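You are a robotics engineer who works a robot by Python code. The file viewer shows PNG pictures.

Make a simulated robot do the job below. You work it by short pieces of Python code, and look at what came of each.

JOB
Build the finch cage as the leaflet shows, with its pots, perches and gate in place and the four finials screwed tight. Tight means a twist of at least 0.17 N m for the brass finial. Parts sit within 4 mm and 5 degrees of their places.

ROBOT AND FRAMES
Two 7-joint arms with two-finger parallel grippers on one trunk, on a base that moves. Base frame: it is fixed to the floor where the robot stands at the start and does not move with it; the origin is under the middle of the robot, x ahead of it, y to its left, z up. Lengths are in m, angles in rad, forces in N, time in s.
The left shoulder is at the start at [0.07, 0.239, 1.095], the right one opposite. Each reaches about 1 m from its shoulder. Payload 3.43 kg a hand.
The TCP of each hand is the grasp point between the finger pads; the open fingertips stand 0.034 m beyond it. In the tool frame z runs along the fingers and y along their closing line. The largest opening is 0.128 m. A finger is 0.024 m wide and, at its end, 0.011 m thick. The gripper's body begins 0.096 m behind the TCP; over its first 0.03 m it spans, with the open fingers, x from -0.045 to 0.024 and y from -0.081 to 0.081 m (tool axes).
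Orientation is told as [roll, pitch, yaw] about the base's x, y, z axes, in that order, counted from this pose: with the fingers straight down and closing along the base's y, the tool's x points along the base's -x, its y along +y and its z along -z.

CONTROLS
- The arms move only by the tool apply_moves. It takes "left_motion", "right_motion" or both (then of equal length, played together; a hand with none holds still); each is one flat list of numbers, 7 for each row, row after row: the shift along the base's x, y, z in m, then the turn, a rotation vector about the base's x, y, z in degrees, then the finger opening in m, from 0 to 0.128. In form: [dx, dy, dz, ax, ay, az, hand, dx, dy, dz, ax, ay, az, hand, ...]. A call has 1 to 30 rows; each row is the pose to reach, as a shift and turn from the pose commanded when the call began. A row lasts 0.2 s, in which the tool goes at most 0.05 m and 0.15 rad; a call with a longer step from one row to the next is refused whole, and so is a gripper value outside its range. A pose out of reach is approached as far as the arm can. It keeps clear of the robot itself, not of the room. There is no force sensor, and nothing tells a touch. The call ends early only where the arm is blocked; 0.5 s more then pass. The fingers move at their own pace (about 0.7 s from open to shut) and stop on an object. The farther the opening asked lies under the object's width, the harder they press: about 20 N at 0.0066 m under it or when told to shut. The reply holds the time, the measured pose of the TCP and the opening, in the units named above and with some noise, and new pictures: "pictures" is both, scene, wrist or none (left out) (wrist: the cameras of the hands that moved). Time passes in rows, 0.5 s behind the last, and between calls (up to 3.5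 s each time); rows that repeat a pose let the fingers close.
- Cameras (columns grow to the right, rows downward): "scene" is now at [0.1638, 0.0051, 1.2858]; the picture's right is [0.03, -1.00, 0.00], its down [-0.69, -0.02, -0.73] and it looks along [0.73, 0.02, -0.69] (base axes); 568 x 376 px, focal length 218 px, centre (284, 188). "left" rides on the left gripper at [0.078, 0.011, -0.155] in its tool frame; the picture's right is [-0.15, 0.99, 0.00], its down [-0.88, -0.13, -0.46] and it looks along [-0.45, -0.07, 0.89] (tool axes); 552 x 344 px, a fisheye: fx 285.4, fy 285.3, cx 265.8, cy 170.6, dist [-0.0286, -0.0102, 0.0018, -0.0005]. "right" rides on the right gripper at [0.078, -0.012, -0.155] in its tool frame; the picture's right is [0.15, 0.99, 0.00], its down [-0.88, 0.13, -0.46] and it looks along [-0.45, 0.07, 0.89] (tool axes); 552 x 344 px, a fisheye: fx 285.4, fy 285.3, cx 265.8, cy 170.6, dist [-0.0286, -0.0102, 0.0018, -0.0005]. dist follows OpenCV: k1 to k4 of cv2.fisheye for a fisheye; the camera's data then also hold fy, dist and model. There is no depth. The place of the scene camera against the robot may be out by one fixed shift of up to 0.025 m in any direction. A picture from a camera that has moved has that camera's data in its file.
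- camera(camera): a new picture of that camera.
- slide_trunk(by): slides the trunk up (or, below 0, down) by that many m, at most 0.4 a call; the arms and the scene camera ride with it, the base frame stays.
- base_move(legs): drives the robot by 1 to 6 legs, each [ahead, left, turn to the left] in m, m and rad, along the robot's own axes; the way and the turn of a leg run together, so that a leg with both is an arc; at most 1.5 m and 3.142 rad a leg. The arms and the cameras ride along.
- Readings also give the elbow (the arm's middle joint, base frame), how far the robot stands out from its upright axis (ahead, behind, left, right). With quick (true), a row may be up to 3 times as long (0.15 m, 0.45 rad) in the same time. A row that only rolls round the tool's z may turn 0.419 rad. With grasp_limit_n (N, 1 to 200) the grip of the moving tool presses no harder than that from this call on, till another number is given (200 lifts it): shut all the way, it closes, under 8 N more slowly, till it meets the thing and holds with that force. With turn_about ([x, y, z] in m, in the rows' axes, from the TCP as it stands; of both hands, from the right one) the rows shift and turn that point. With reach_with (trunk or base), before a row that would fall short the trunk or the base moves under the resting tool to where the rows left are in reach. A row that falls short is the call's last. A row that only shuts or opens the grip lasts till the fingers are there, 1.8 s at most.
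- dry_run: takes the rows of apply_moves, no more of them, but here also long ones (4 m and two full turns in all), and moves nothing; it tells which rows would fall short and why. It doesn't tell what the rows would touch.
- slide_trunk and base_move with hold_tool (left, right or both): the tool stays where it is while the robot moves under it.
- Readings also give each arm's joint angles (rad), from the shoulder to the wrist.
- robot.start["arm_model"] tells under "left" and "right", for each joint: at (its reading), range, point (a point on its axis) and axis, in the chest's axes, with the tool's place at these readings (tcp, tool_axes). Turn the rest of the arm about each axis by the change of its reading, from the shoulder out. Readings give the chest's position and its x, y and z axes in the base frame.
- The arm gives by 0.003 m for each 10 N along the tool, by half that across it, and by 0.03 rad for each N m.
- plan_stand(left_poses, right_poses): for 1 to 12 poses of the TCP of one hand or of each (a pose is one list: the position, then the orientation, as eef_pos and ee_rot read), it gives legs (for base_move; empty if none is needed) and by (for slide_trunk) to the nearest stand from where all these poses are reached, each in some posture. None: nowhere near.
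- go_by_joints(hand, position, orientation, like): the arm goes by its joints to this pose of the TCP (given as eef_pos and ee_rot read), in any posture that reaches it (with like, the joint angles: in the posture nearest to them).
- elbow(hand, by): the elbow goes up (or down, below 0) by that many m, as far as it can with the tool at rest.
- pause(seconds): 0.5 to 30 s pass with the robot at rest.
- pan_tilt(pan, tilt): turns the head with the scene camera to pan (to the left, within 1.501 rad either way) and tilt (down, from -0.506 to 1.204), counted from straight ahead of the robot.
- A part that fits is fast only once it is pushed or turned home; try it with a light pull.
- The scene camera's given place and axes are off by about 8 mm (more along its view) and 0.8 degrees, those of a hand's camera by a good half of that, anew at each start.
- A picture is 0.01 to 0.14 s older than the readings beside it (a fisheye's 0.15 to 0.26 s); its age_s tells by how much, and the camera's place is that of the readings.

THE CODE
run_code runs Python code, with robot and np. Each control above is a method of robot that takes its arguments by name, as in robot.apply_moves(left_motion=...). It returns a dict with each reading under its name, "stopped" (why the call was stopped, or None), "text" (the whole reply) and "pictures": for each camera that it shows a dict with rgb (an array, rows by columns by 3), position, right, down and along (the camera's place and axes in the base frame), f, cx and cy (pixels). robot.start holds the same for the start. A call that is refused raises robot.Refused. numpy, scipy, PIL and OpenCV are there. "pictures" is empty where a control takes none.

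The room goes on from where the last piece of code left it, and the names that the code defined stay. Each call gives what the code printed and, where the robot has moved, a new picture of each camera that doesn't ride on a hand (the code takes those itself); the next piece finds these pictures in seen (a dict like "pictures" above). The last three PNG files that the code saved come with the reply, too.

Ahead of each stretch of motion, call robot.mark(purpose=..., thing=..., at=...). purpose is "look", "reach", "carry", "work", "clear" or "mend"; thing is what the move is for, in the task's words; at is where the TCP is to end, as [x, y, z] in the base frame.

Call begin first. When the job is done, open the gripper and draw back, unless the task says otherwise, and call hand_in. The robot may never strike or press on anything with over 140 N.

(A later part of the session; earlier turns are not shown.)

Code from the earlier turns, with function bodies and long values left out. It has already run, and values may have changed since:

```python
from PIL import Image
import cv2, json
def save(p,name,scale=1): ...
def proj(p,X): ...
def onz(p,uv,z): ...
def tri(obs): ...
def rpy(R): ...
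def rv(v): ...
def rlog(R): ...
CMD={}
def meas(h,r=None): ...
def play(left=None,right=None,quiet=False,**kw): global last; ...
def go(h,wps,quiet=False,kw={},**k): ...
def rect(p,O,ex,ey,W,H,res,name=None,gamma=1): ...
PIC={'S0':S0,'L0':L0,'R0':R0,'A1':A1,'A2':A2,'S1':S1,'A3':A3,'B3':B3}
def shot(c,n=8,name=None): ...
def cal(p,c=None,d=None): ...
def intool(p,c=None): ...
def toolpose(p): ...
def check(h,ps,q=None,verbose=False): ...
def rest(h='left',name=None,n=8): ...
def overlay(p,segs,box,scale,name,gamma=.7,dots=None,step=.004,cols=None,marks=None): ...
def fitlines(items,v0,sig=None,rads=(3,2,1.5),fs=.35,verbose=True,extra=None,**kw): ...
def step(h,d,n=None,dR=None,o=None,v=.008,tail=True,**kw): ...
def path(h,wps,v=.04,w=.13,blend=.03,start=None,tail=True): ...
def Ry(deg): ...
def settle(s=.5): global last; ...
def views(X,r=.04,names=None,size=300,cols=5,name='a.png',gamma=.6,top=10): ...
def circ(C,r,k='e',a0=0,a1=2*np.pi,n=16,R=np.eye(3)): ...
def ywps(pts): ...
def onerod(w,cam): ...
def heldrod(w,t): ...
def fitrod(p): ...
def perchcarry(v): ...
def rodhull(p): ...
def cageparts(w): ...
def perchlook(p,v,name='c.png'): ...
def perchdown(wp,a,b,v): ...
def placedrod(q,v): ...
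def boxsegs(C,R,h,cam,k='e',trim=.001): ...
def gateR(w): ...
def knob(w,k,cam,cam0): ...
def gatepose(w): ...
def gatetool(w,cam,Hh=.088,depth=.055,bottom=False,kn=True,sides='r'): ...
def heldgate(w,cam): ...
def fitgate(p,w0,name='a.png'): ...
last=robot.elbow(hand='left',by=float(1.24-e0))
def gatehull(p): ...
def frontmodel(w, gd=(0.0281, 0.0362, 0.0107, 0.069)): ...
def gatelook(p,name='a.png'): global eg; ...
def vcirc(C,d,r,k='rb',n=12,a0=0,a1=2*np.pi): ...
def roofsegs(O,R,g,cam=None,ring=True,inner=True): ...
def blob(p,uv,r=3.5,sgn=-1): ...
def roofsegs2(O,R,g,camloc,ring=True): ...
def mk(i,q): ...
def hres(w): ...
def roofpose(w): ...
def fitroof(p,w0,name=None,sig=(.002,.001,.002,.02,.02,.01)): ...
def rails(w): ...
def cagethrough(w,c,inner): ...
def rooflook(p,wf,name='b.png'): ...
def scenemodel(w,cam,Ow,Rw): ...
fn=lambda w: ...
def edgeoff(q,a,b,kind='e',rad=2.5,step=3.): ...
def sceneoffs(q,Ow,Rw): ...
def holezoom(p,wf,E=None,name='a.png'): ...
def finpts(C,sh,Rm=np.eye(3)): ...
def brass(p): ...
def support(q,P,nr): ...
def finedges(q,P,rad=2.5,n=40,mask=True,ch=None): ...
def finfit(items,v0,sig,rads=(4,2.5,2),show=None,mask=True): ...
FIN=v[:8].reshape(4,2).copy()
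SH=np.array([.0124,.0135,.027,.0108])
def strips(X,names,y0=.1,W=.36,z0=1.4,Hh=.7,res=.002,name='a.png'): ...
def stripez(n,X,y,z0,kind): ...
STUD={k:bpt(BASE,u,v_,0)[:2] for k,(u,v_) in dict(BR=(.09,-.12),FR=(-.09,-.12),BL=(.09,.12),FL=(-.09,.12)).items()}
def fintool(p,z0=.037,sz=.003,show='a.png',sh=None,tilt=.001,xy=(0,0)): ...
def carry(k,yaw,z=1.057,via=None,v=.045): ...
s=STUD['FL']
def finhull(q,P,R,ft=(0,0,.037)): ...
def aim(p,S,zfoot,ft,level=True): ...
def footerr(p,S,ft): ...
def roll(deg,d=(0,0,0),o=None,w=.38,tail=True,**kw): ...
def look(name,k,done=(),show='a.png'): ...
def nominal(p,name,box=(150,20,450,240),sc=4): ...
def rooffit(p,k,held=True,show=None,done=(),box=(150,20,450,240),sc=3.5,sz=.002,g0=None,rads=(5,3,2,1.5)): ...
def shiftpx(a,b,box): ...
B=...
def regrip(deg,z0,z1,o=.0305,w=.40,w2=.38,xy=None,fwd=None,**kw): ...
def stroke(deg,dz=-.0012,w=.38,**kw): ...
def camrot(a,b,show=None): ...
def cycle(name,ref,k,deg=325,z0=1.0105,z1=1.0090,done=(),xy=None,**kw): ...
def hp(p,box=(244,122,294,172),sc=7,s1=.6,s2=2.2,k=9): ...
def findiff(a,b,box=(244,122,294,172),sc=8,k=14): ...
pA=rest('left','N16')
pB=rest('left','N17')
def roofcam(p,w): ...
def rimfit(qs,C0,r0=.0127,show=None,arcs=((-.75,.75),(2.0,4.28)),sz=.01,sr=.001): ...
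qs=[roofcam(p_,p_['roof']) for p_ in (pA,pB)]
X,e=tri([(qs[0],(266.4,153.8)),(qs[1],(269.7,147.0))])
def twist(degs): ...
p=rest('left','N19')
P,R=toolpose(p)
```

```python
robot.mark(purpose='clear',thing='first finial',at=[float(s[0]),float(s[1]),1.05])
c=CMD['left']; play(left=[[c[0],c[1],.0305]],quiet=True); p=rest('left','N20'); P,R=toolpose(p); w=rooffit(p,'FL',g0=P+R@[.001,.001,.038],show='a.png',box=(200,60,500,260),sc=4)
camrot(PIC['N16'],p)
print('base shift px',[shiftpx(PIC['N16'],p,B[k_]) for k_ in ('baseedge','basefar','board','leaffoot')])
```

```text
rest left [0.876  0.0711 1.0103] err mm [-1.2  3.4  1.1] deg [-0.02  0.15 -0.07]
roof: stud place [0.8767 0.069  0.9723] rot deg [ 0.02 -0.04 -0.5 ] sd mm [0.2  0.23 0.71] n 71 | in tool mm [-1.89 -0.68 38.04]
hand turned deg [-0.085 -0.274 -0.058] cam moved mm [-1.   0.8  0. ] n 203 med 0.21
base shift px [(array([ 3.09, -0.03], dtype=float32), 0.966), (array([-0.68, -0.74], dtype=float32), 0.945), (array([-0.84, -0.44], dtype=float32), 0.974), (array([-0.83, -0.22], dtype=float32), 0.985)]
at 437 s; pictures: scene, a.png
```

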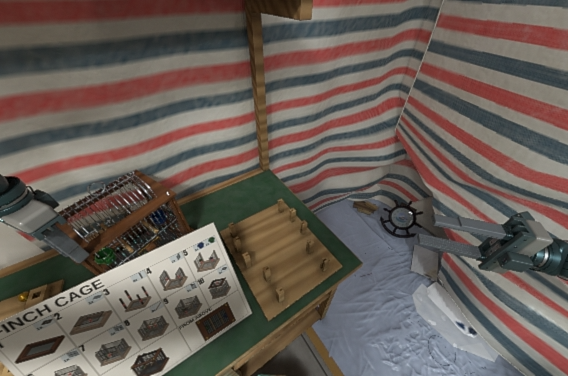

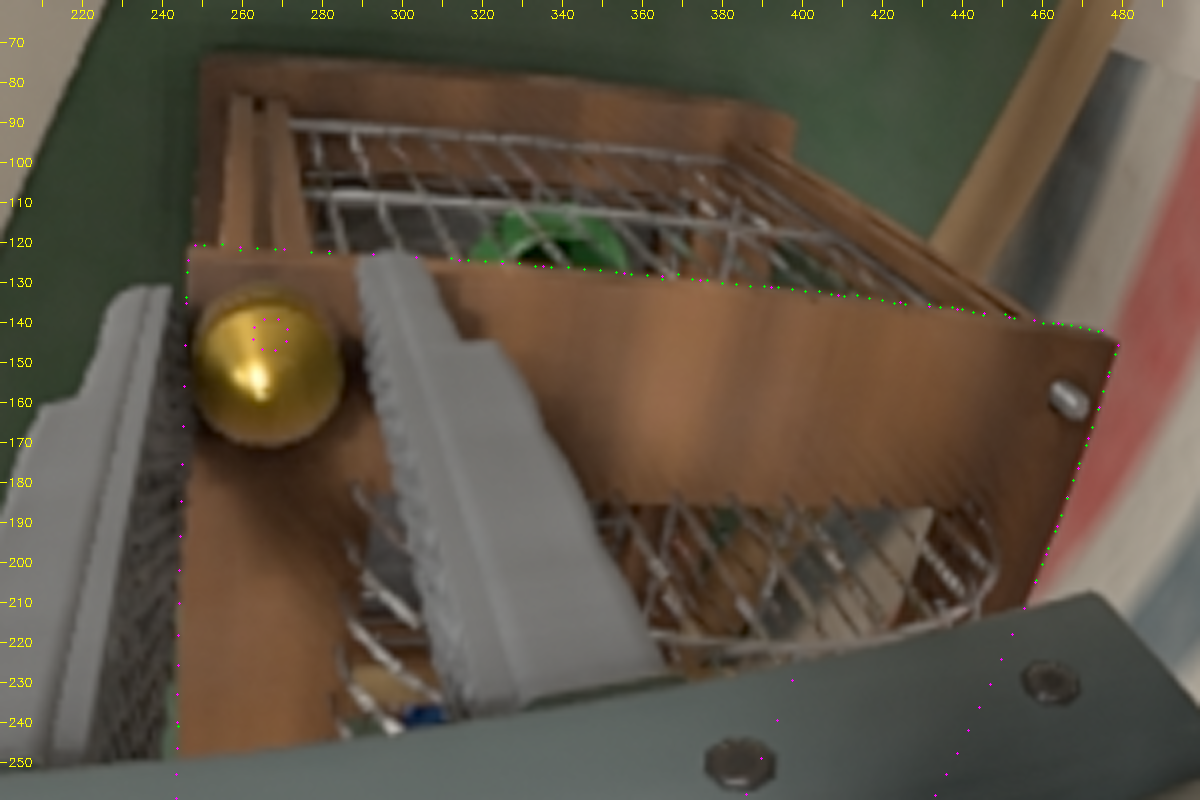

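```python
def yawnow():
    """commanded yaw, unwrapped by the wrist's joint angle"""
    y=np.degrees(rpy(CMD['left'][1])[2]); g=np.degrees(last['left_joint angles'][6])+180-60
    return y+360*np.round((g-y)/360)
f=FIN[0]+[.0005,0]; c=CMD['left']; y0=yawnow(); print(y0)
a=c[0]+[-.0005,.0015,0]
up=[[a+[0,0,.012],c[1],.0305],[a+[0,0,.03],c[1],.0305]]
ps=up+path('left',ywps([(up[-1][0],y0),(a+[-.003,.015,.045],y0+8,.032),((.84,.21,1.02),y0+75,.04),((f[0]+.004,f[1]-.012,.90),92,.04),((f[0],f[1]-.002,.833),102,.04)]),v=.045,w=.145,blend=.04,start=up[-1])
o=check('left',ps); print(np.round([np.r_[p_[0],x[0]] for p_,x in zip(ps,o)][::2],2))
```

```text
-55.0012150133661
check left: rows 24 shelf gap elbow 0.131 fore 0.085 leaflet gap 0.119 elbow z 1.232..1.418 miss 0.0000 joint margin [1.63 0.45 1.02 0.29 1.25 0.31 0.17] end q [ 0.5   1.97 -1.55  2.   -1.61  0.53 -0.68] elbow [0.645 0.426 1.364]
[[ 0.88  0.07  1.02  0.48  1.53 -0.41  2.2  -1.56  1.64 -2.83]
 [ 0.87  0.08  1.05  0.51  1.56 -0.38  2.2  -1.5   1.68 -2.77]
 [ 0.87  0.11  1.05  0.49  1.76 -0.5   2.21 -1.44  1.48 -2.57]
 [ 0.86  0.14  1.04  0.52  1.89 -0.65  2.22 -1.41  1.32 -2.37]
 [ 0.85  0.17  1.03  0.54  1.98 -0.78  2.23 -1.4   1.21 -2.17]
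 [ 0.84  0.2   1.02  0.56  2.05 -0.9   2.22 -1.39  1.11 -1.97]
 [ 0.83  0.23  1.    0.56  2.1  -1.03  2.21 -1.42  1.01 -1.75]
 [ 0.83  0.26  0.97  0.55  2.11 -1.15  2.19 -1.45  0.9  -1.52]
 [ 0.82  0.29  0.94  0.54  2.11 -1.27  2.16 -1.48  0.8  -1.3 ]
 [ 0.81  0.32  0.92  0.54  2.1  -1.38  2.11 -1.49  0.7  -1.07]
 [ 0.8   0.34  0.87  0.52  2.03 -1.5   2.04 -1.55  0.59 -0.81]
 [ 0.8   0.35  0.83  0.5   1.97 -1.55  2.   -1.61  0.53 -0.68]]
at 437 s; pictures: none, as the robot has not moved
```

```python
robot.mark(purpose='reach',thing='second finial',at=[float(f[0]),float(f[1]),.785])
play(left=ps); settle(); p=rest('left','N21'); save(p,'b.png',2); q=cal(p)
w=rimfit([q],np.r_[f,.7645],r0=.0124,sz=.0008,sr=.0003,show='a.png')
v,sd=finfit([(q,lambda w:finpts([w[0],w[1],w[2]],SH))],[f[0],f[1],.7485],[.01,.01,.0008]); print(v,sd)
```

```text
left pos [0.7979 0.3478 0.8341] rpy [-0.002  0.008  1.778] open 0.0393 | err mm [-0.5  1.8  1.1] deg [-0.4 -0.2 -0.1]
   q [0.518, 1.972, -1.569, 1.993, -1.6, 0.511, -0.703] elbow [0.6447, 0.4282, 1.3644]
right pos [ 0.4304 -0.6168  1.0488] rpy [-1.569 -0.003  2.267] open 0.0593 | err mm [ 0.4  3.2 -1.2] deg [ 0.1  0.2 -0.1]
   q [0.375, 1.536, -0.92, 1.976, 0.136, 0.927, -0.614] elbow [-0.0397, -0.699, 1.2133]
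t 443.0 chest [0.2674, -0.0966, 1.2427] base [0.2664, -0.0969, -0.623] stopped None
settled [0.799  0.3479 0.8331] err mm [0.6 1.9 0.1] deg [-0.42 -0.21 -0.13] t 443.5
rest left [0.7987 0.3476 0.8343] err mm [0.3 1.6 1.3] deg [-0.49 -0.24 -0.13]
rim mm [798.66 347.64 764.5   12.4 ] sd [0.39 0.46 0.8  0.3 ]
n [0] med [None]
[0.7984 0.348  0.7485] [0.01   0.01   0.0008]
at 443 s; pictures: scene, b.png, a.png
```

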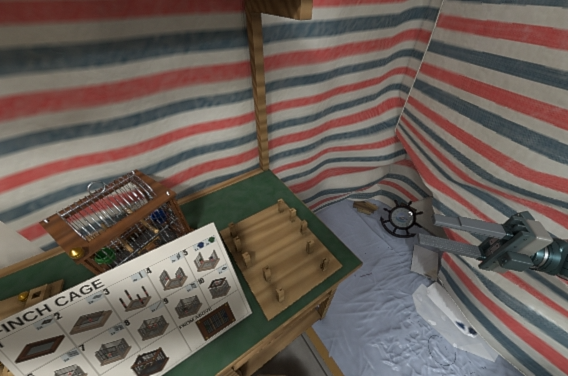

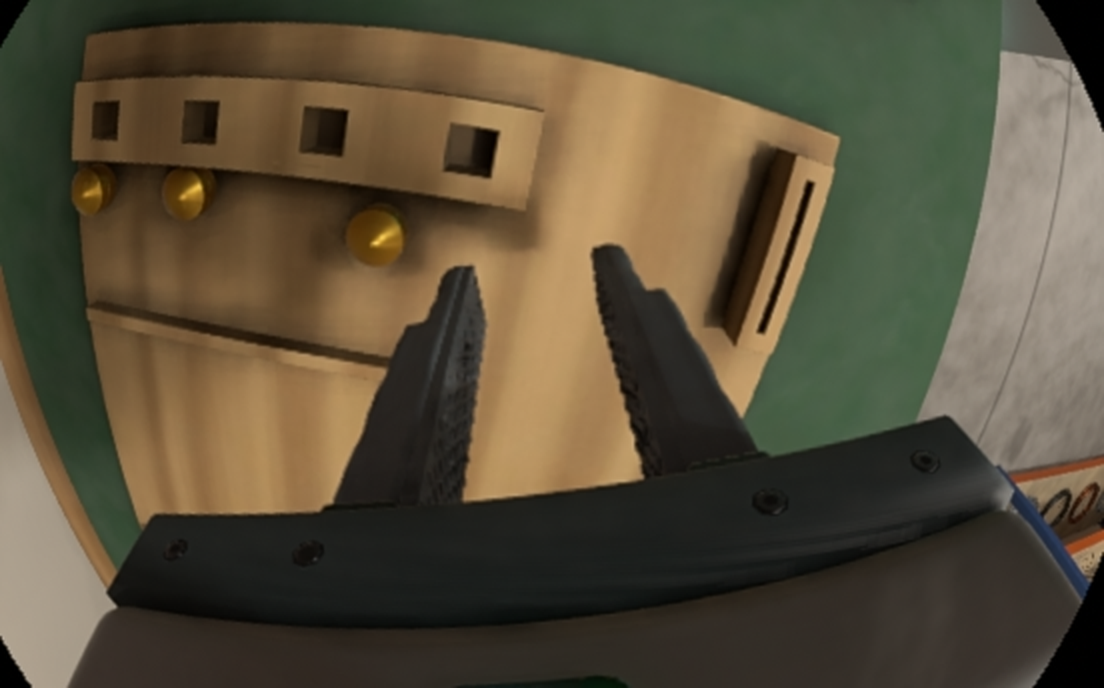

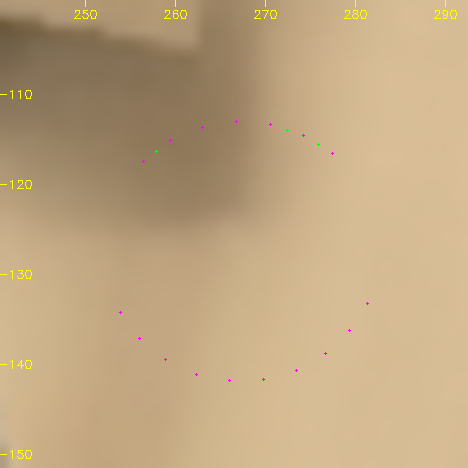

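```python
X=onz(q,np.array([188.,119]),.7645); print(X)
names=[n for n in PIC if n.startswith('N')]
print(views((0.833,0.347,0.76),r=.07,names=names,top=15,name='a.png'))
for n in names: print(n,PIC[n]['time'],end='; ')
```

```text
[0.8649 0.3427 0.7645]
['N3', 'N2', 'N21', 'N1', 'N9']
N1 370.5; N2 372.3; N3 373.7; N4 377.4; N5 379.4; N6 380.7; N7 382.3; N8 383.3; N9 386.0; N10 389.4; N11 390.5; N12 396.1; N13 400.4; N14a 404.7; N14 409.0; N15a 413.4; N15 418.2; N16 419.0; N17 421.9; N18a 424.3; N18 429.6; N19 436.4; N20 437.2; N21 443.5;
at 443 s; pictures: a.png
```

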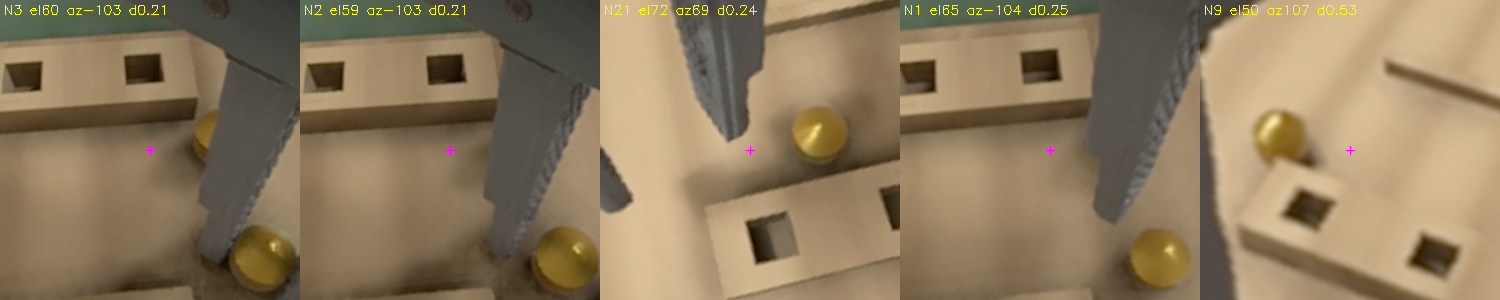

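```python
save(PIC['N17'],'c.png',2)
p2=shot('left',8,'N21b'); print('still?',shiftpx(p,p2,(168,98,208,138)))
g=[X[:2],FIN[2],FIN[3]]
for f_ in g:
    v,sd=finfit([(q,lambda w:finpts([w[0],w[1],w[2]],SH))],[f_[0],f_[1],.7495],[.01,.01,.0005]); print(np.round(v,4)); 
    w=rimfit([q],np.r_[v[:2],.7645],r0=.0124,sz=.0005,sr=.0002,show='a.png' if f_ is g[0] else None)
im=rect(q,[.74,.44,.767],[1,0,0],[0,-1,0],.34,.22,.00025,None,.6).copy()
for x in np.arange(.74,1.08,.02): cv2.line(im,(int((x-.74)/.00025),0),(int((x-.74)/.00025),8),(255,255,0),1); cv2.putText(im,f'{x:.2f}',(int((x-.74)/.00025)-12,20),0,.4,(255,255,0),1)
for y in np.arange(.24,.44,.02): cv2.line(im,(0,int((.44-y)/.00025)),(8,int((.44-y)/.00025)),(255,255,0),1); cv2.putText(im,f'{y:.2f}',(10,int((.44-y)/.00025)+4),0,.4,(255,255,0),1)
Image.fromarray(im).save('b.png')
```

```text
still? (array([-0., -0.], dtype=float32), 1.0)
n [39] med [0.62]
[0.8658 0.3428 0.7493]
rim mm [866.   342.59 764.51  12.42] sd [0.22 0.22 0.5  0.1 ]
n [38] med [0.61]
[0.9592 0.3211 0.7494]
rim mm [960.64 321.1  764.54  12.5 ] sd [0.38 0.31 0.5  0.12]
n [34] med [0.27]
[1.0253 0.3148 0.7495]
rim mm [1027.3   315.21  764.56   12.55] sd [0.54 0.33 0.5  0.13]
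at 443 s; pictures: c.png, a.png, b.png
```

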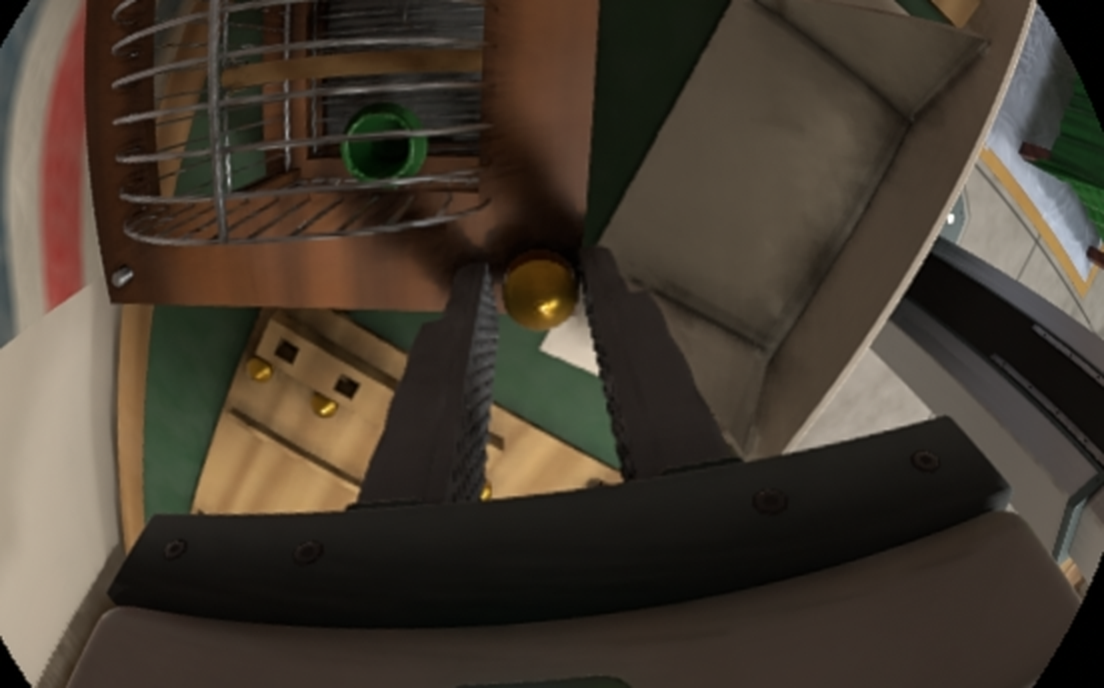

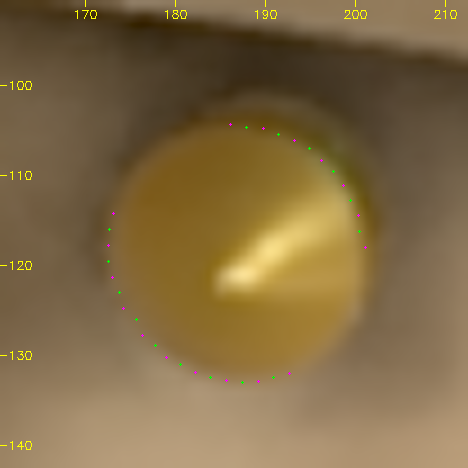

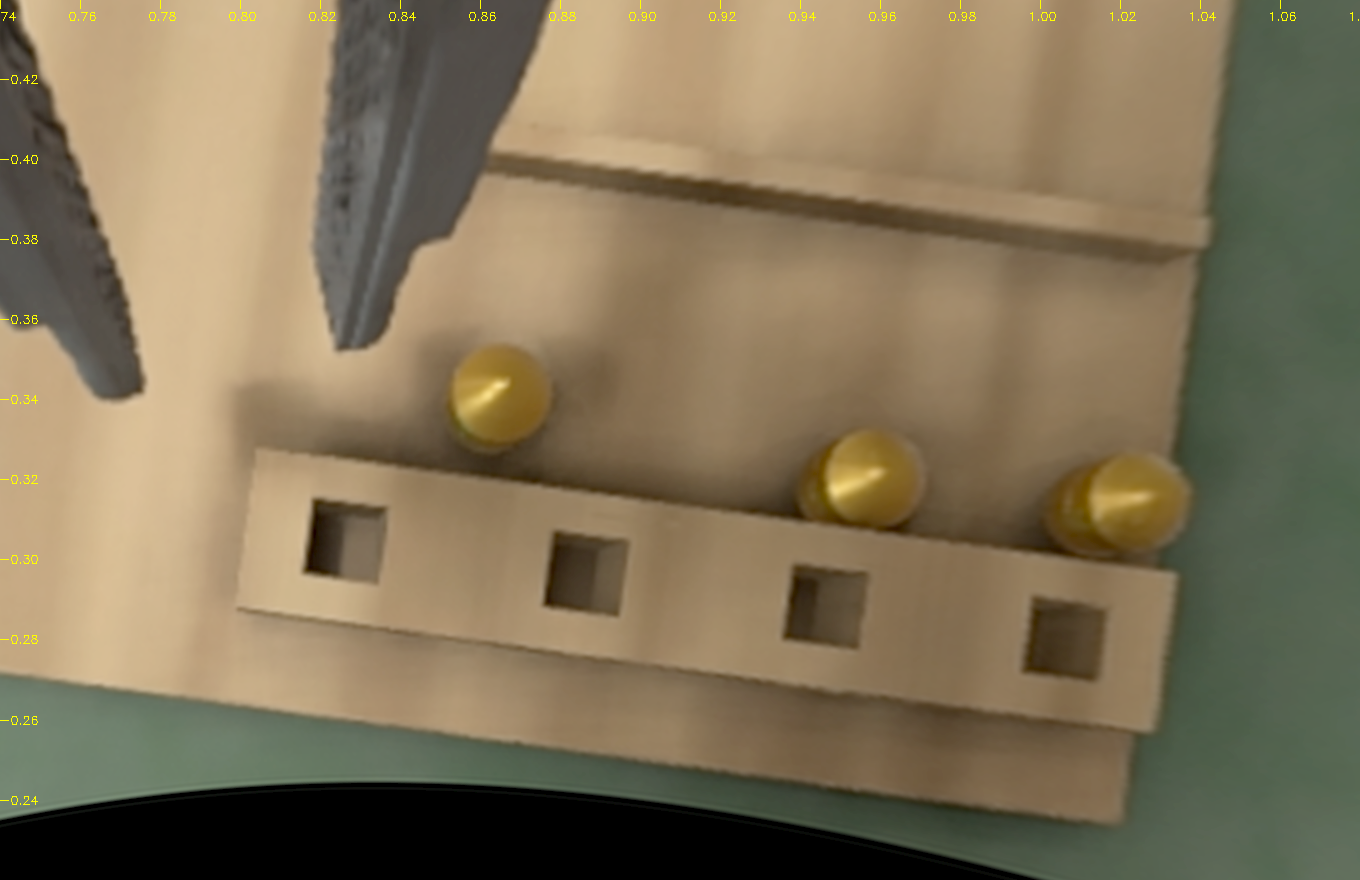

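```python
f=np.array([.866,.3427]); P,R=toolpose(p); c=CMD['left']; err=P-c[0]; tl=rlog(R@c[1].T)*[1,1,0]; print(err,tl)
Rn=rv(-tl*.7)@Ry(86)
robot.mark(purpose='reach',thing='second finial',at=[float(f[0]),float(f[1]),.785])
tg=np.r_[f,.785]-err*[1,1,.7]
ps=path('left',[(tg+[0,0,.04],Rn,.038),(tg+[0,0,.028],Rn,.038)],v=.03,blend=.01); o=check('left',ps)
play(left=ps,quiet=True); settle(); p=rest('left','N22'); q=cal(p)
w=rimfit([q],np.r_[f,.7645],r0=.0124,sz=.0005,sr=.0002,show='a.png'); save(p,'b.png',2)
```

```text
[0.0003 0.0016 0.0013] [-0.0085 -0.0041 -0.    ]
check left: rows 6 shelf gap elbow 0.156 fore 0.159 leaflet gap 0.120 elbow z 1.318..1.356 miss 0.0000 joint margin [1.67 0.61 1.04 0.54 1.27 1.34 1.94] end q [ 0.54  1.84 -1.46  1.82 -1.51  0.66 -1.06] elbow [0.673 0.424 1.318]
settled [0.8671 0.3413 0.8111] err mm [ 1.4  0.2 -1. ] deg [-0.16 -0.06  0.  ] t 445.5
rest left [0.8661 0.342  0.8103] err mm [ 0.4  0.9 -1.8] deg [-0.15 -0.11  0.11]
rim mm [864.82 341.68 764.53  12.47] sd [0.19 0.31 0.5  0.17]
at 445 s; pictures: scene, a.png, b.png
```

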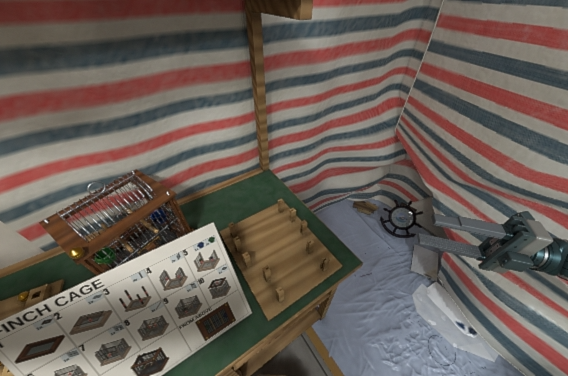

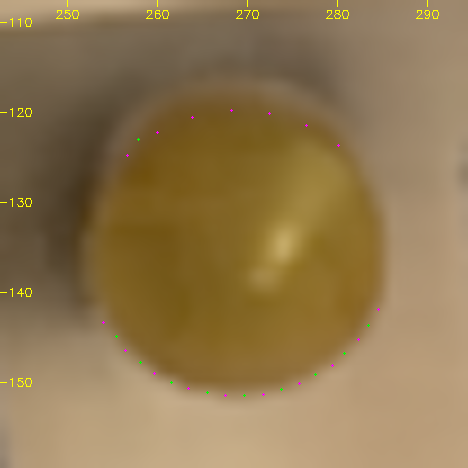

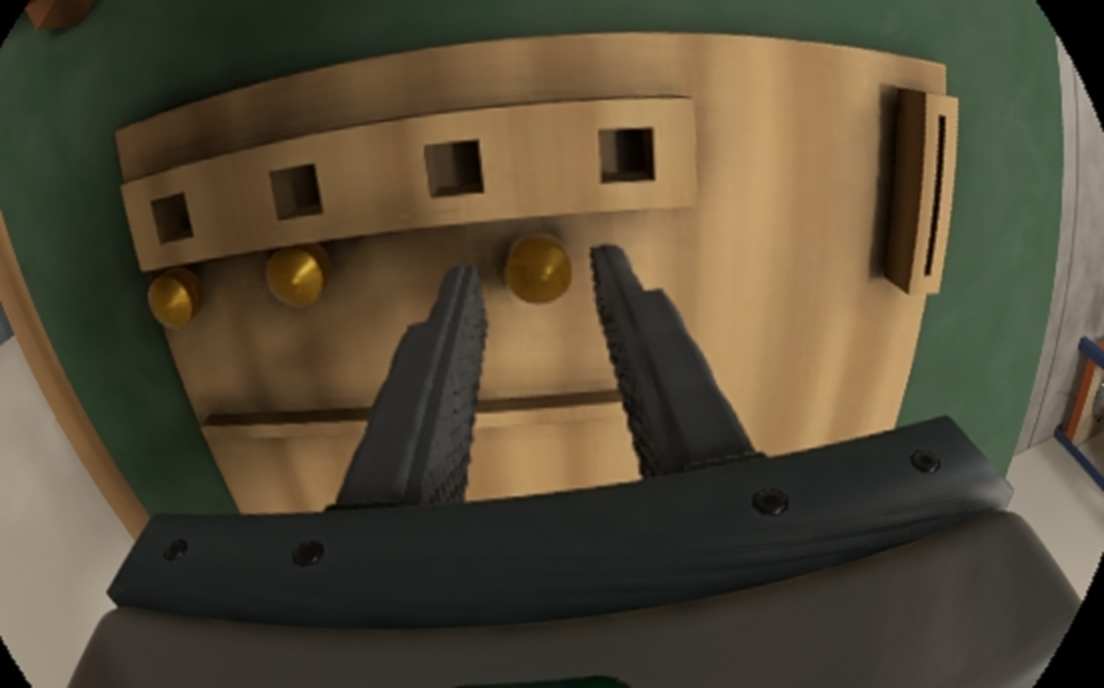

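```python
def rimtool(p,z=.020,sz=.0006,show=None,xy=(0,0)):
    q=dict(intool(p)); F=np.diag([1,-1,-1.]); q['position']=F@q['position']
    for k_ in ('right','down','along'): q[k_]=F@q[k_]
    w=rimfit([q],np.array([xy[0],-xy[1],-z]),r0=.01245,sz=sz,sr=.0001,show=show); r=F@w[:3]; print('  rim in tool mm',np.round(r*1e3,2)); return r
for n in ('N2','N3','N4','N8'): rimtool(PIC[n])
P,R=toolpose(p); step('left',np.r_[w[:2]-P[:2],.7845-P[2]-.0005]*[.8,.8,1],n=2); settle(); p=rest('left','N23'); r=rimtool(p,show='a.png')
```

```text
rim mm [  0.24  -0.51 -20.12  12.41] sd [0.25 0.14 0.57 0.07]
  rim in tool mm [ 0.24  0.51 20.12]
rim mm [  1.39  -0.41 -20.23  12.36] sd [0.26 0.18 0.58 0.08]
  rim in tool mm [ 1.39  0.41 20.23]
rim mm [  1.08  -0.37 -20.07  12.43] sd [0.25 0.19 0.57 0.07]
  rim in tool mm [ 1.08  0.37 20.07]
rim mm [  1.1   -0.65 -20.01  12.45] sd [0.25 0.16 0.57 0.07]
  rim in tool mm [ 1.1   0.65 20.01]
step -> [0.8649 0.3423 0.7874] err mm [0.2 1.4 1.6] deg [-0.28 -0.06  0.06] open 0.0382 elbow [0.6856, 0.4197, 1.3011] t 446.6
settled [0.8648 0.3422 0.7875] err mm [0.1 1.3 1.7] deg [-0.16 -0.06  0.06] t 447.1
rest left [0.8637 0.3428 0.7878] err mm [-0.9  2.   2. ] deg [-0.17 -0.07  0.01]
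rim mm [  0.67   0.47 -20.36  12.31] sd [0.29 0.18 0.58 0.08]
  rim in tool mm [ 0.67 -0.47 20.36]
at 447 s; pictures: scene, a.png
```

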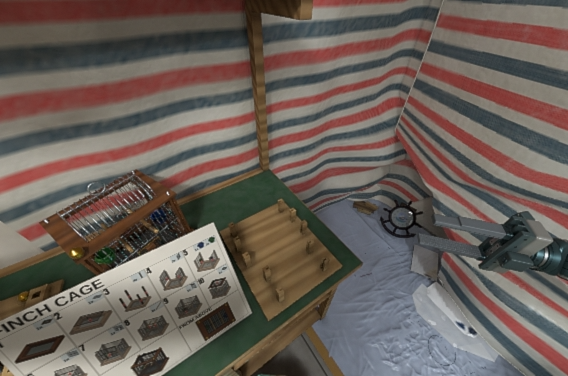

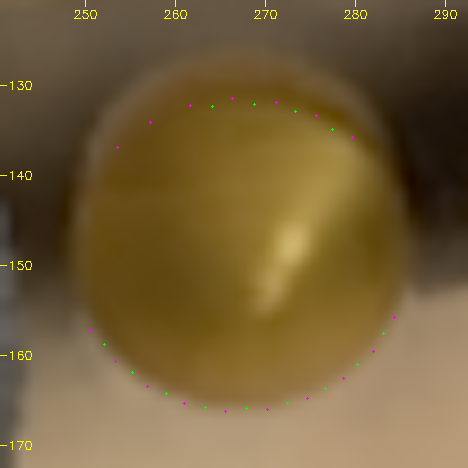

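```python
c=CMD['left']; d=np.array([0,.0002,-.0025])
play(left=[[c[0]+d,c[1],.032],[c[0]+d,c[1],0]],grasp_limit_n=14,quiet=True); p=rest('left','N24'); print(last['left_opening'],last['left_eef_pos']); r=rimtool(p,show='a.png')
def carry(k,yaw,z=1.057,via=None,v=.045,off=(0,0)):
    c=CMD['left']; y0=yawnow(); s=STUD[k]+off; a=c[0]
    pts=[(a,y0),(a+[0,0,.055],y0)]+[(pv,y0+(yaw-y0)*t) for pv,t in via]+[((s[0],s[1],z),yaw)]
    return path('left',ywps(pts),v=v,w=.145,blend=.03)
ps=carry('BL',285,via=[((.97,.25,1.03),.65)],off=(0,-.001)); o=check('left',ps)
print(np.round([np.r_[p_[0],x[0]] for p_,x in zip(ps,o)][::2],2))
```

```text
rest left [0.8655 0.3418 0.784 ] err mm [0.9 0.8 0.8] deg [-0.06 -0.08  0.07]
0.0246 [0.8646, 0.3434, 0.7833]
rim mm [ -0.2   -0.12 -20.11  12.41] sd [0.28 0.19 0.58 0.08]
  rim in tool mm [-0.2   0.12 20.11]
check left: rows 28 shelf gap elbow 0.122 fore 0.062 leaflet gap 0.124 elbow z 1.163..1.359 miss 0.0000 joint margin [1.42 0.64 1.11 0.65 1.06 0.01 0.43] end q [ 0.73  1.28 -0.33  1.59 -1.8   1.99  2.58] elbow [0.789 0.323 1.165]
[[ 0.86  0.34  0.81  0.52  1.84 -1.45  1.81 -1.51  0.64 -1.06]
 [ 0.87  0.33  0.85  0.54  1.91 -1.38  1.86 -1.46  0.73 -0.89]
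 [ 0.89  0.32  0.88  0.54  1.92 -1.3   1.86 -1.44  0.81 -0.6 ]
 [ 0.9   0.31  0.9   0.54  1.93 -1.22  1.86 -1.41  0.88 -0.3 ]
 [ 0.91  0.3   0.93  0.53  1.93 -1.13  1.86 -1.39  0.96 -0.01]
 [ 0.93  0.29  0.95  0.52  1.93 -1.04  1.84 -1.37  1.04  0.28]
 [ 0.94  0.28  0.98  0.5   1.92 -0.94  1.82 -1.35  1.11  0.58]
 [ 0.95  0.26  1.    0.48  1.9  -0.83  1.8  -1.34  1.19  0.88]
 [ 0.97  0.25  1.03  0.44  1.88 -0.72  1.77 -1.33  1.28  1.18]
 [ 0.98  0.23  1.04  0.37  1.82 -0.56  1.74 -1.37  1.37  1.51]
 [ 1.    0.2   1.04  0.29  1.7  -0.33  1.7  -1.45  1.52  1.85]
 [ 1.02  0.17  1.05  0.43  1.42 -0.16  1.66 -1.69  1.87  2.17]
 [ 1.04  0.15  1.05  0.65  1.29 -0.24  1.61 -1.8   1.99  2.46]
 [ 1.04  0.14  1.06  0.73  1.28 -0.33  1.59 -1.8   1.99  2.57]]
at 448 s; pictures: scene, a.png
```

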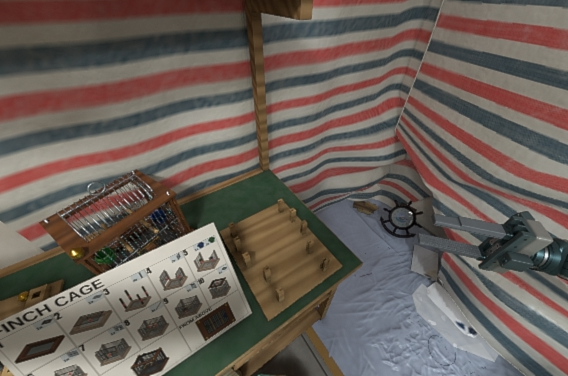

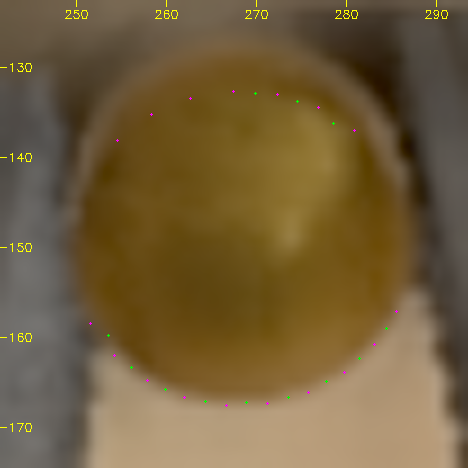

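```python
s=STUD['BL']; ps=carry('BL',293,via=[((.97,.25,1.03),.65)],off=(-.0005,-.002),z=1.059); o=check('left',ps)
robot.mark(purpose='carry',thing='second finial',at=[float(s[0]),float(s[1]),1.012])
play(left=ps); settle(); p=rest('left','N25'); save(p,'c.png',2); rimtool(p)
w=rooffit(p,'BL',show='a.png',done=['FL'],box=(100,20,450,240),sc=3.2); q=cal(p)
ims=[overlay(q,circ(w[:3],.003,n=12)+circ(w[:3]+[0,0,.008],.003,n=12),(250,108,282,134),24,None,step=.001),overlay(q,[],(250,108,282,134),24,None)]
Image.fromarray(np.hstack(ims)).save('b.png')
```

```text
check left: rows 29 shelf gap elbow 0.121 fore 0.062 leaflet gap 0.125 elbow z 1.164..1.360 miss 0.0000 joint margin [1.4  0.64 1.11 0.65 1.07 0.01 0.28] end q [ 0.74  1.28 -0.33  1.59 -1.8   2.    2.72] elbow [0.79  0.323 1.166]
left pos [1.0424 0.1375 1.0594] rpy [-0.003  0.005 -1.171] open 0.0243 | err mm [0.9 0.5 0.4] deg [ 0.2  0.3 -0.1]
   q [0.866, 1.354, -0.548, 1.588, -1.712, 1.904, 2.73] elbow [0.7853, 0.3357, 1.1925]
right pos [ 0.4304 -0.6168  1.0488] rpy [-1.569 -0.003  2.267] open 0.0593 | err mm [ 0.4  3.2 -1.2] deg [ 0.1  0.2 -0.1]
   q [0.375, 1.541, -0.92, 1.979, 0.14, 0.927, -0.618] elbow [-0.0397, -0.698, 1.212]
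t 454.4 chest [0.2682, -0.0974, 1.2412] base [0.2664, -0.0969, -0.623] stopped None
settled [1.0425 0.1376 1.0595] err mm [1.  0.6 0.5] deg [ 0.2   0.27 -0.09] t 454.9
rest left [1.0425 0.1379 1.0595] err mm [1.  0.9 0.5] deg [ 0.23  0.22 -0.04]
rim mm [ -0.23  -0.17 -20.21  12.37] sd [0.27 0.19 0.57 0.07]
  rim in tool mm [-0.23  0.17 20.21]
roof: stud place [1.0441 0.139  0.9716] rot deg [ 0.03 -0.1  -0.34] sd mm [0.17 0.23 0.52] n 74 | in tool mm [-0.    2.04 87.94]
at 455 s; pictures: scene, c.png, a.png, b.png
```

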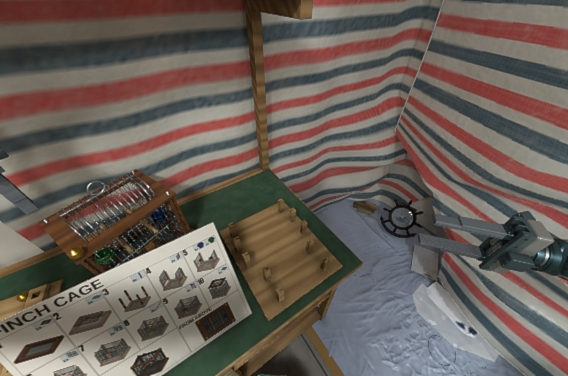

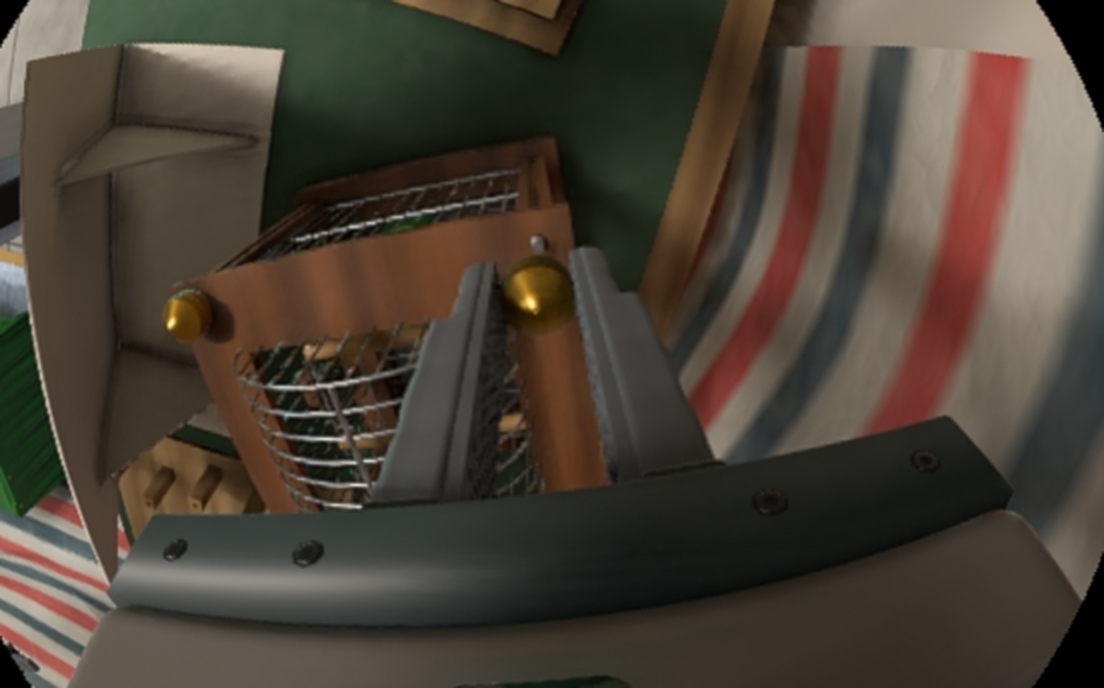

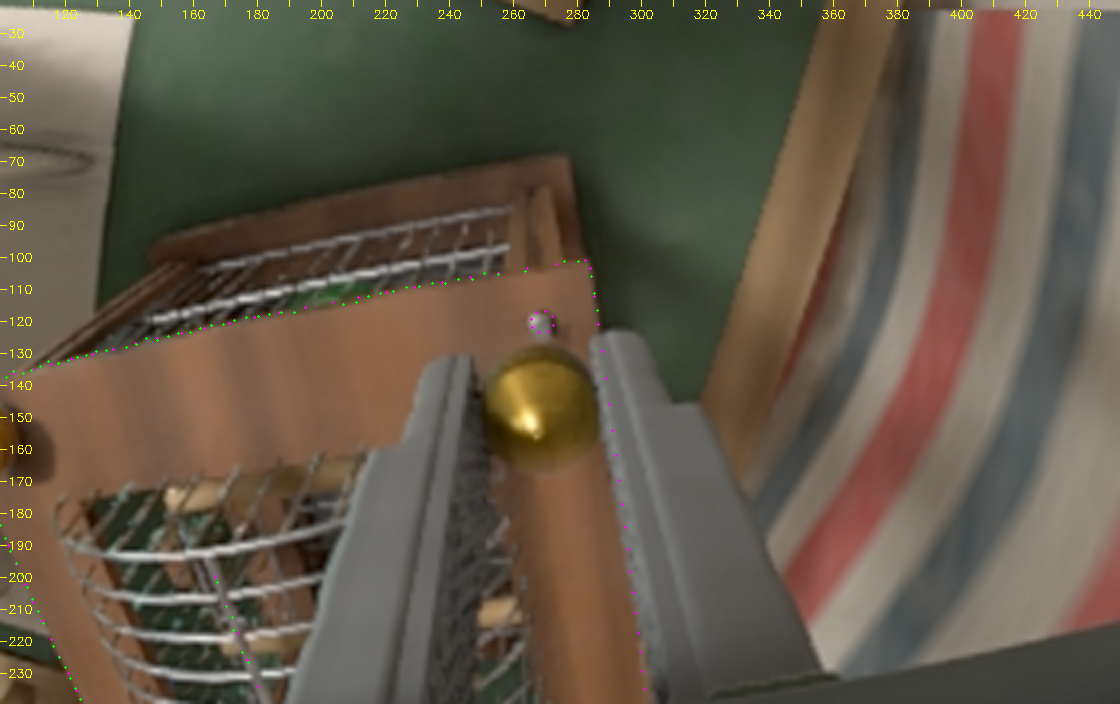

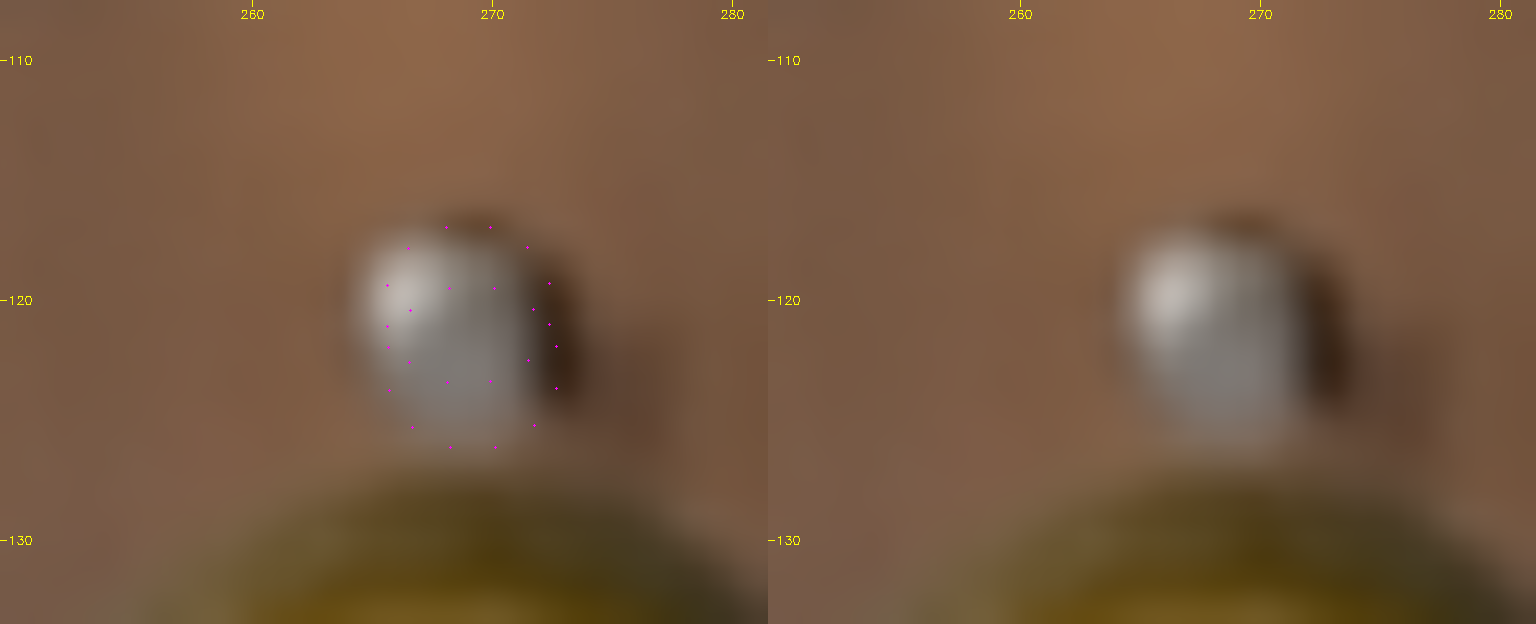

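```python
P,R=toolpose(p); dS=R@np.array([-.00025,-.0008,0]); dS[2]=0; FT=np.array([-.0001,.0001,.0362])
T,Rc=aim(p,w[:3]+dS,w[2]+.012,FT); Rc=rv([0,0,np.radians(6)])@Rc; print(T-CMD['left'][0])
go('left',[(T,Rc,None)],v=.014,quiet=True); settle(); p=rest('left','N26')
w=rooffit(p,'BL',show='a.png',done=['FL'],box=(100,20,450,240),sc=3.2,g0=w[:3]); e=footerr(p,w[:3]+dS,FT); print(last['left_joint angles'])
```

```text
[ 0.0008  0.0007 -0.0397]
settled [1.0449 0.1399 1.0191] err mm [ 2.6  2.3 -0.2] deg [ 0.22  0.45 -0.13] t 456.8
rest left [1.0441 0.1392 1.018 ] err mm [ 1.8  1.5 -1.3] deg [ 0.19  0.3  -0.22]
roof: stud place [1.0438 0.1396 0.9709] rot deg [ 0.09 -0.05 -0.3 ] sd mm [0.13 0.12 0.31] n 94 | in tool mm [ 0.52 -0.03 47.1 ]
foot - stud foot mm [ 1.07  0.06 10.9 ] tilt deg [-0.02  0.06]
[0.771, 1.37, -0.564, 1.592, -1.712, 1.789, 2.827]
at 457 s; pictures: scene, a.png
```

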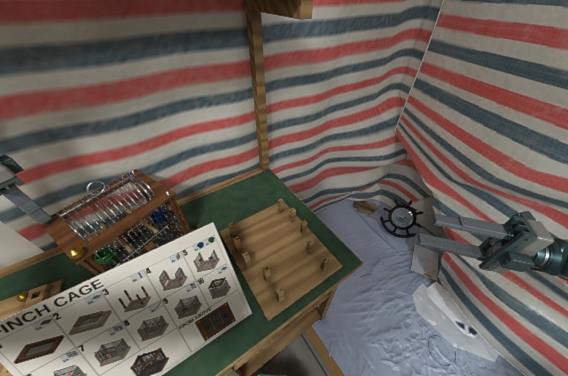

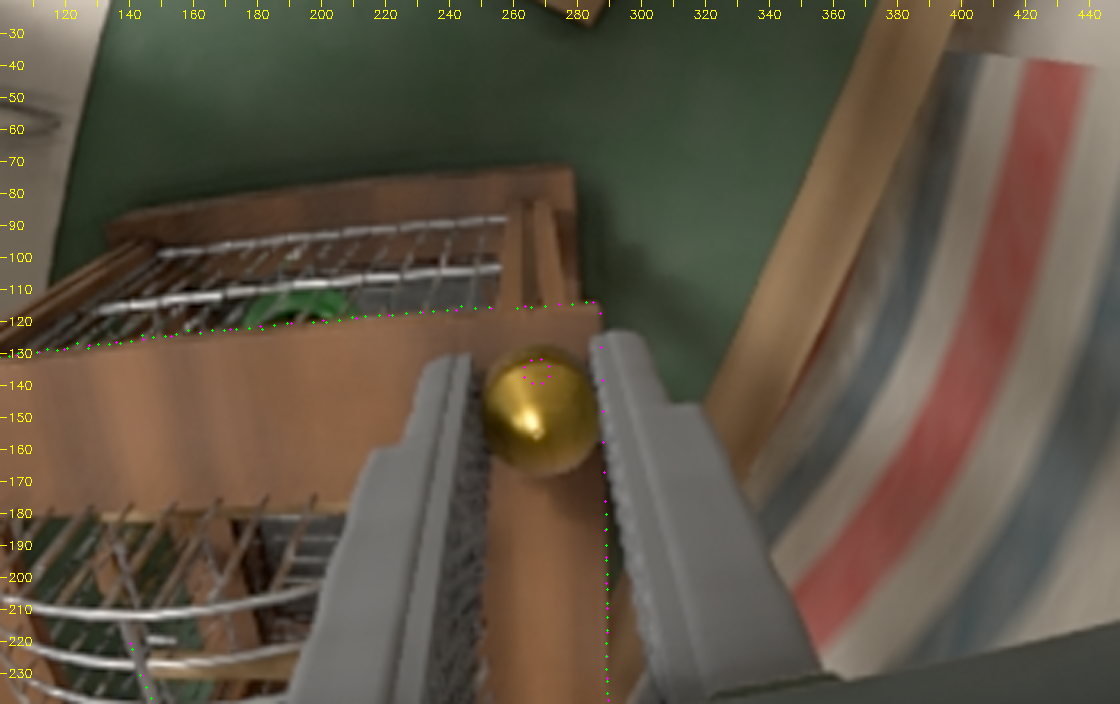

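```python
c=CMD['left']; a=c[0]+[-.0008,0,0]
play(left=[[a+[0,0,-.0015],c[1],0],[a+[0,0,-.005],c[1],0],[a+[0,0,-.008],c[1],0],[a+[0,0,-.009],c[1],0]],quiet=True); settle(); p=rest('left','N27')
w=rooffit(p,'BL',show='a.png',done=['FL'],box=(100,20,450,240),sc=3.2,g0=w[:3]); e=footerr(p,w[:3]+dS,FT); rimtool(p); print(last['left_joint angles'],CMD['left'][0])
```

```text
settled [1.0415 0.139  1.0107] err mm [0.  1.4 0.4] deg [ 0.28  0.35 -0.13] t 458.4
rest left [1.0417 0.138  1.0117] err mm [0.2 0.4 1.5] deg [ 0.28  0.39 -0.25]
roof: stud place [1.0427 0.1389 0.9717] rot deg [-0.01  0.03 -0.33] sd mm [0.13 0.11 0.32] n 95 | in tool mm [ 0.18  1.39 40.03]
foot - stud foot mm [-0.35 -0.33  3.83] tilt deg [0.08 0.15]
rim mm [ -0.55  -0.48 -19.89  12.49] sd [0.26 0.16 0.57 0.07]
  rim in tool mm [-0.55  0.48 19.89]
[0.754, 1.374, -0.567, 1.6, -1.712, 1.768, 2.833] [1.0415 0.1376 1.0103]
at 458 s; pictures: scene, a.png
```

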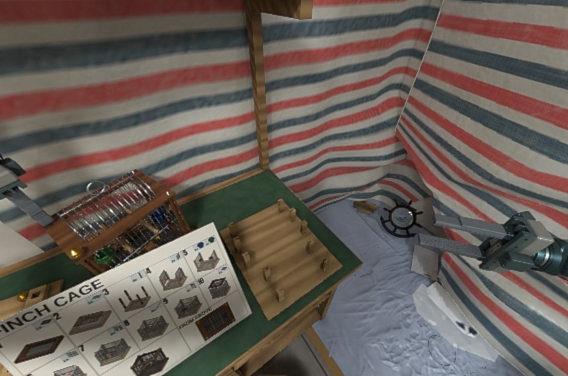

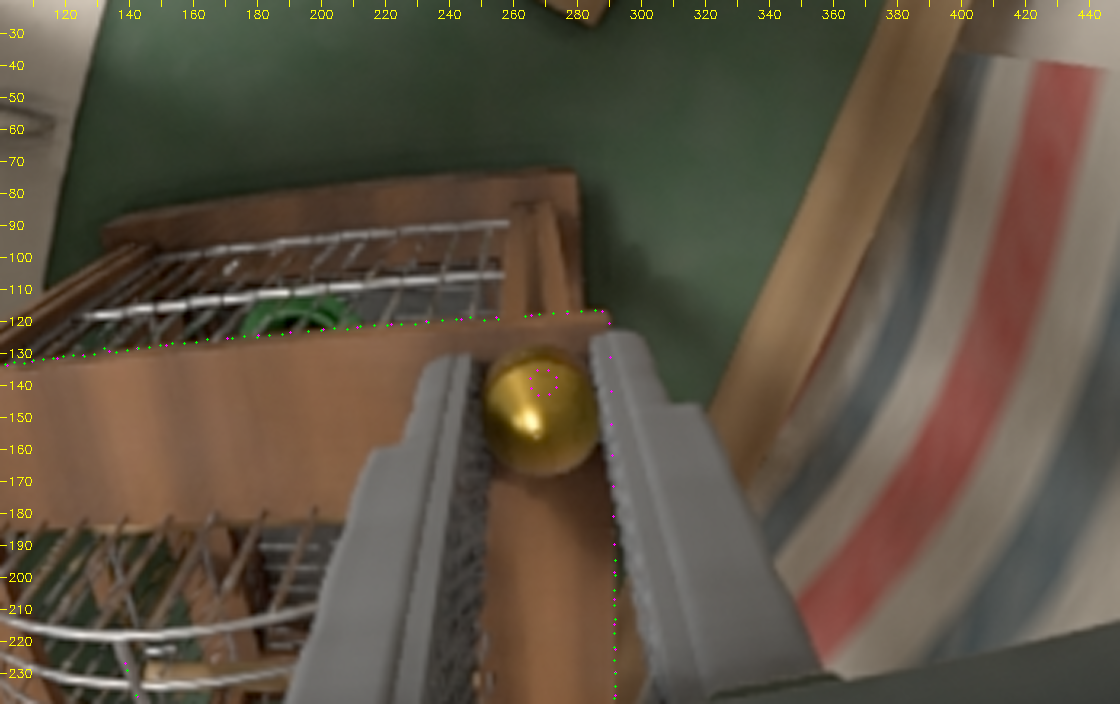

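```python
robot.mark(purpose='work',thing='second finial',at=[float(s[0]),float(s[1]),1.009])
stroke(327,-.0012,w=.36); settle(); p=rest('left','N28'); P,R=toolpose(p)
w=rooffit(p,'BL',show='a.png',done=['FL'],box=(100,20,450,240),sc=3.2,g0=P+R@[0,.001,.039]); e=footerr(p,w[:3]+dS,FT); rimtool(p)
```

```text
stroked [1.0436 0.138  1.0113] err mm [2.1 0.4 2.2] deg [ 0.24  0.55 -0.3 ] open 0.0243 q [0.827, 1.391, -0.668, 1.597, -1.686, 1.74, -2.871] t 462.4
settled [1.0436 0.1379 1.0113] err mm [2.1 0.3 2.2] deg [ 0.24  0.55 -0.3 ] t 462.9
rest left [1.0419 0.1382 1.0101] err mm [0.4 0.6 1. ] deg [ 0.26  0.56 -0.31]
roof: stud place [1.0424 0.1396 0.9717] rot deg [ 0.14 -0.21 -0.25] sd mm [0.1  0.09 0.21] n 143 | in tool mm [ 0.04  1.52 38.38]
foot - stud foot mm [ 0.1  -0.78  2.19] tilt deg [0.05 0.32]
rim mm [ -0.59  -0.25 -19.98  12.46] sd [0.26 0.17 0.57 0.07]
  rim in tool mm [-0.59  0.25 19.98]
at 463 s; pictures: scene, a.png
```

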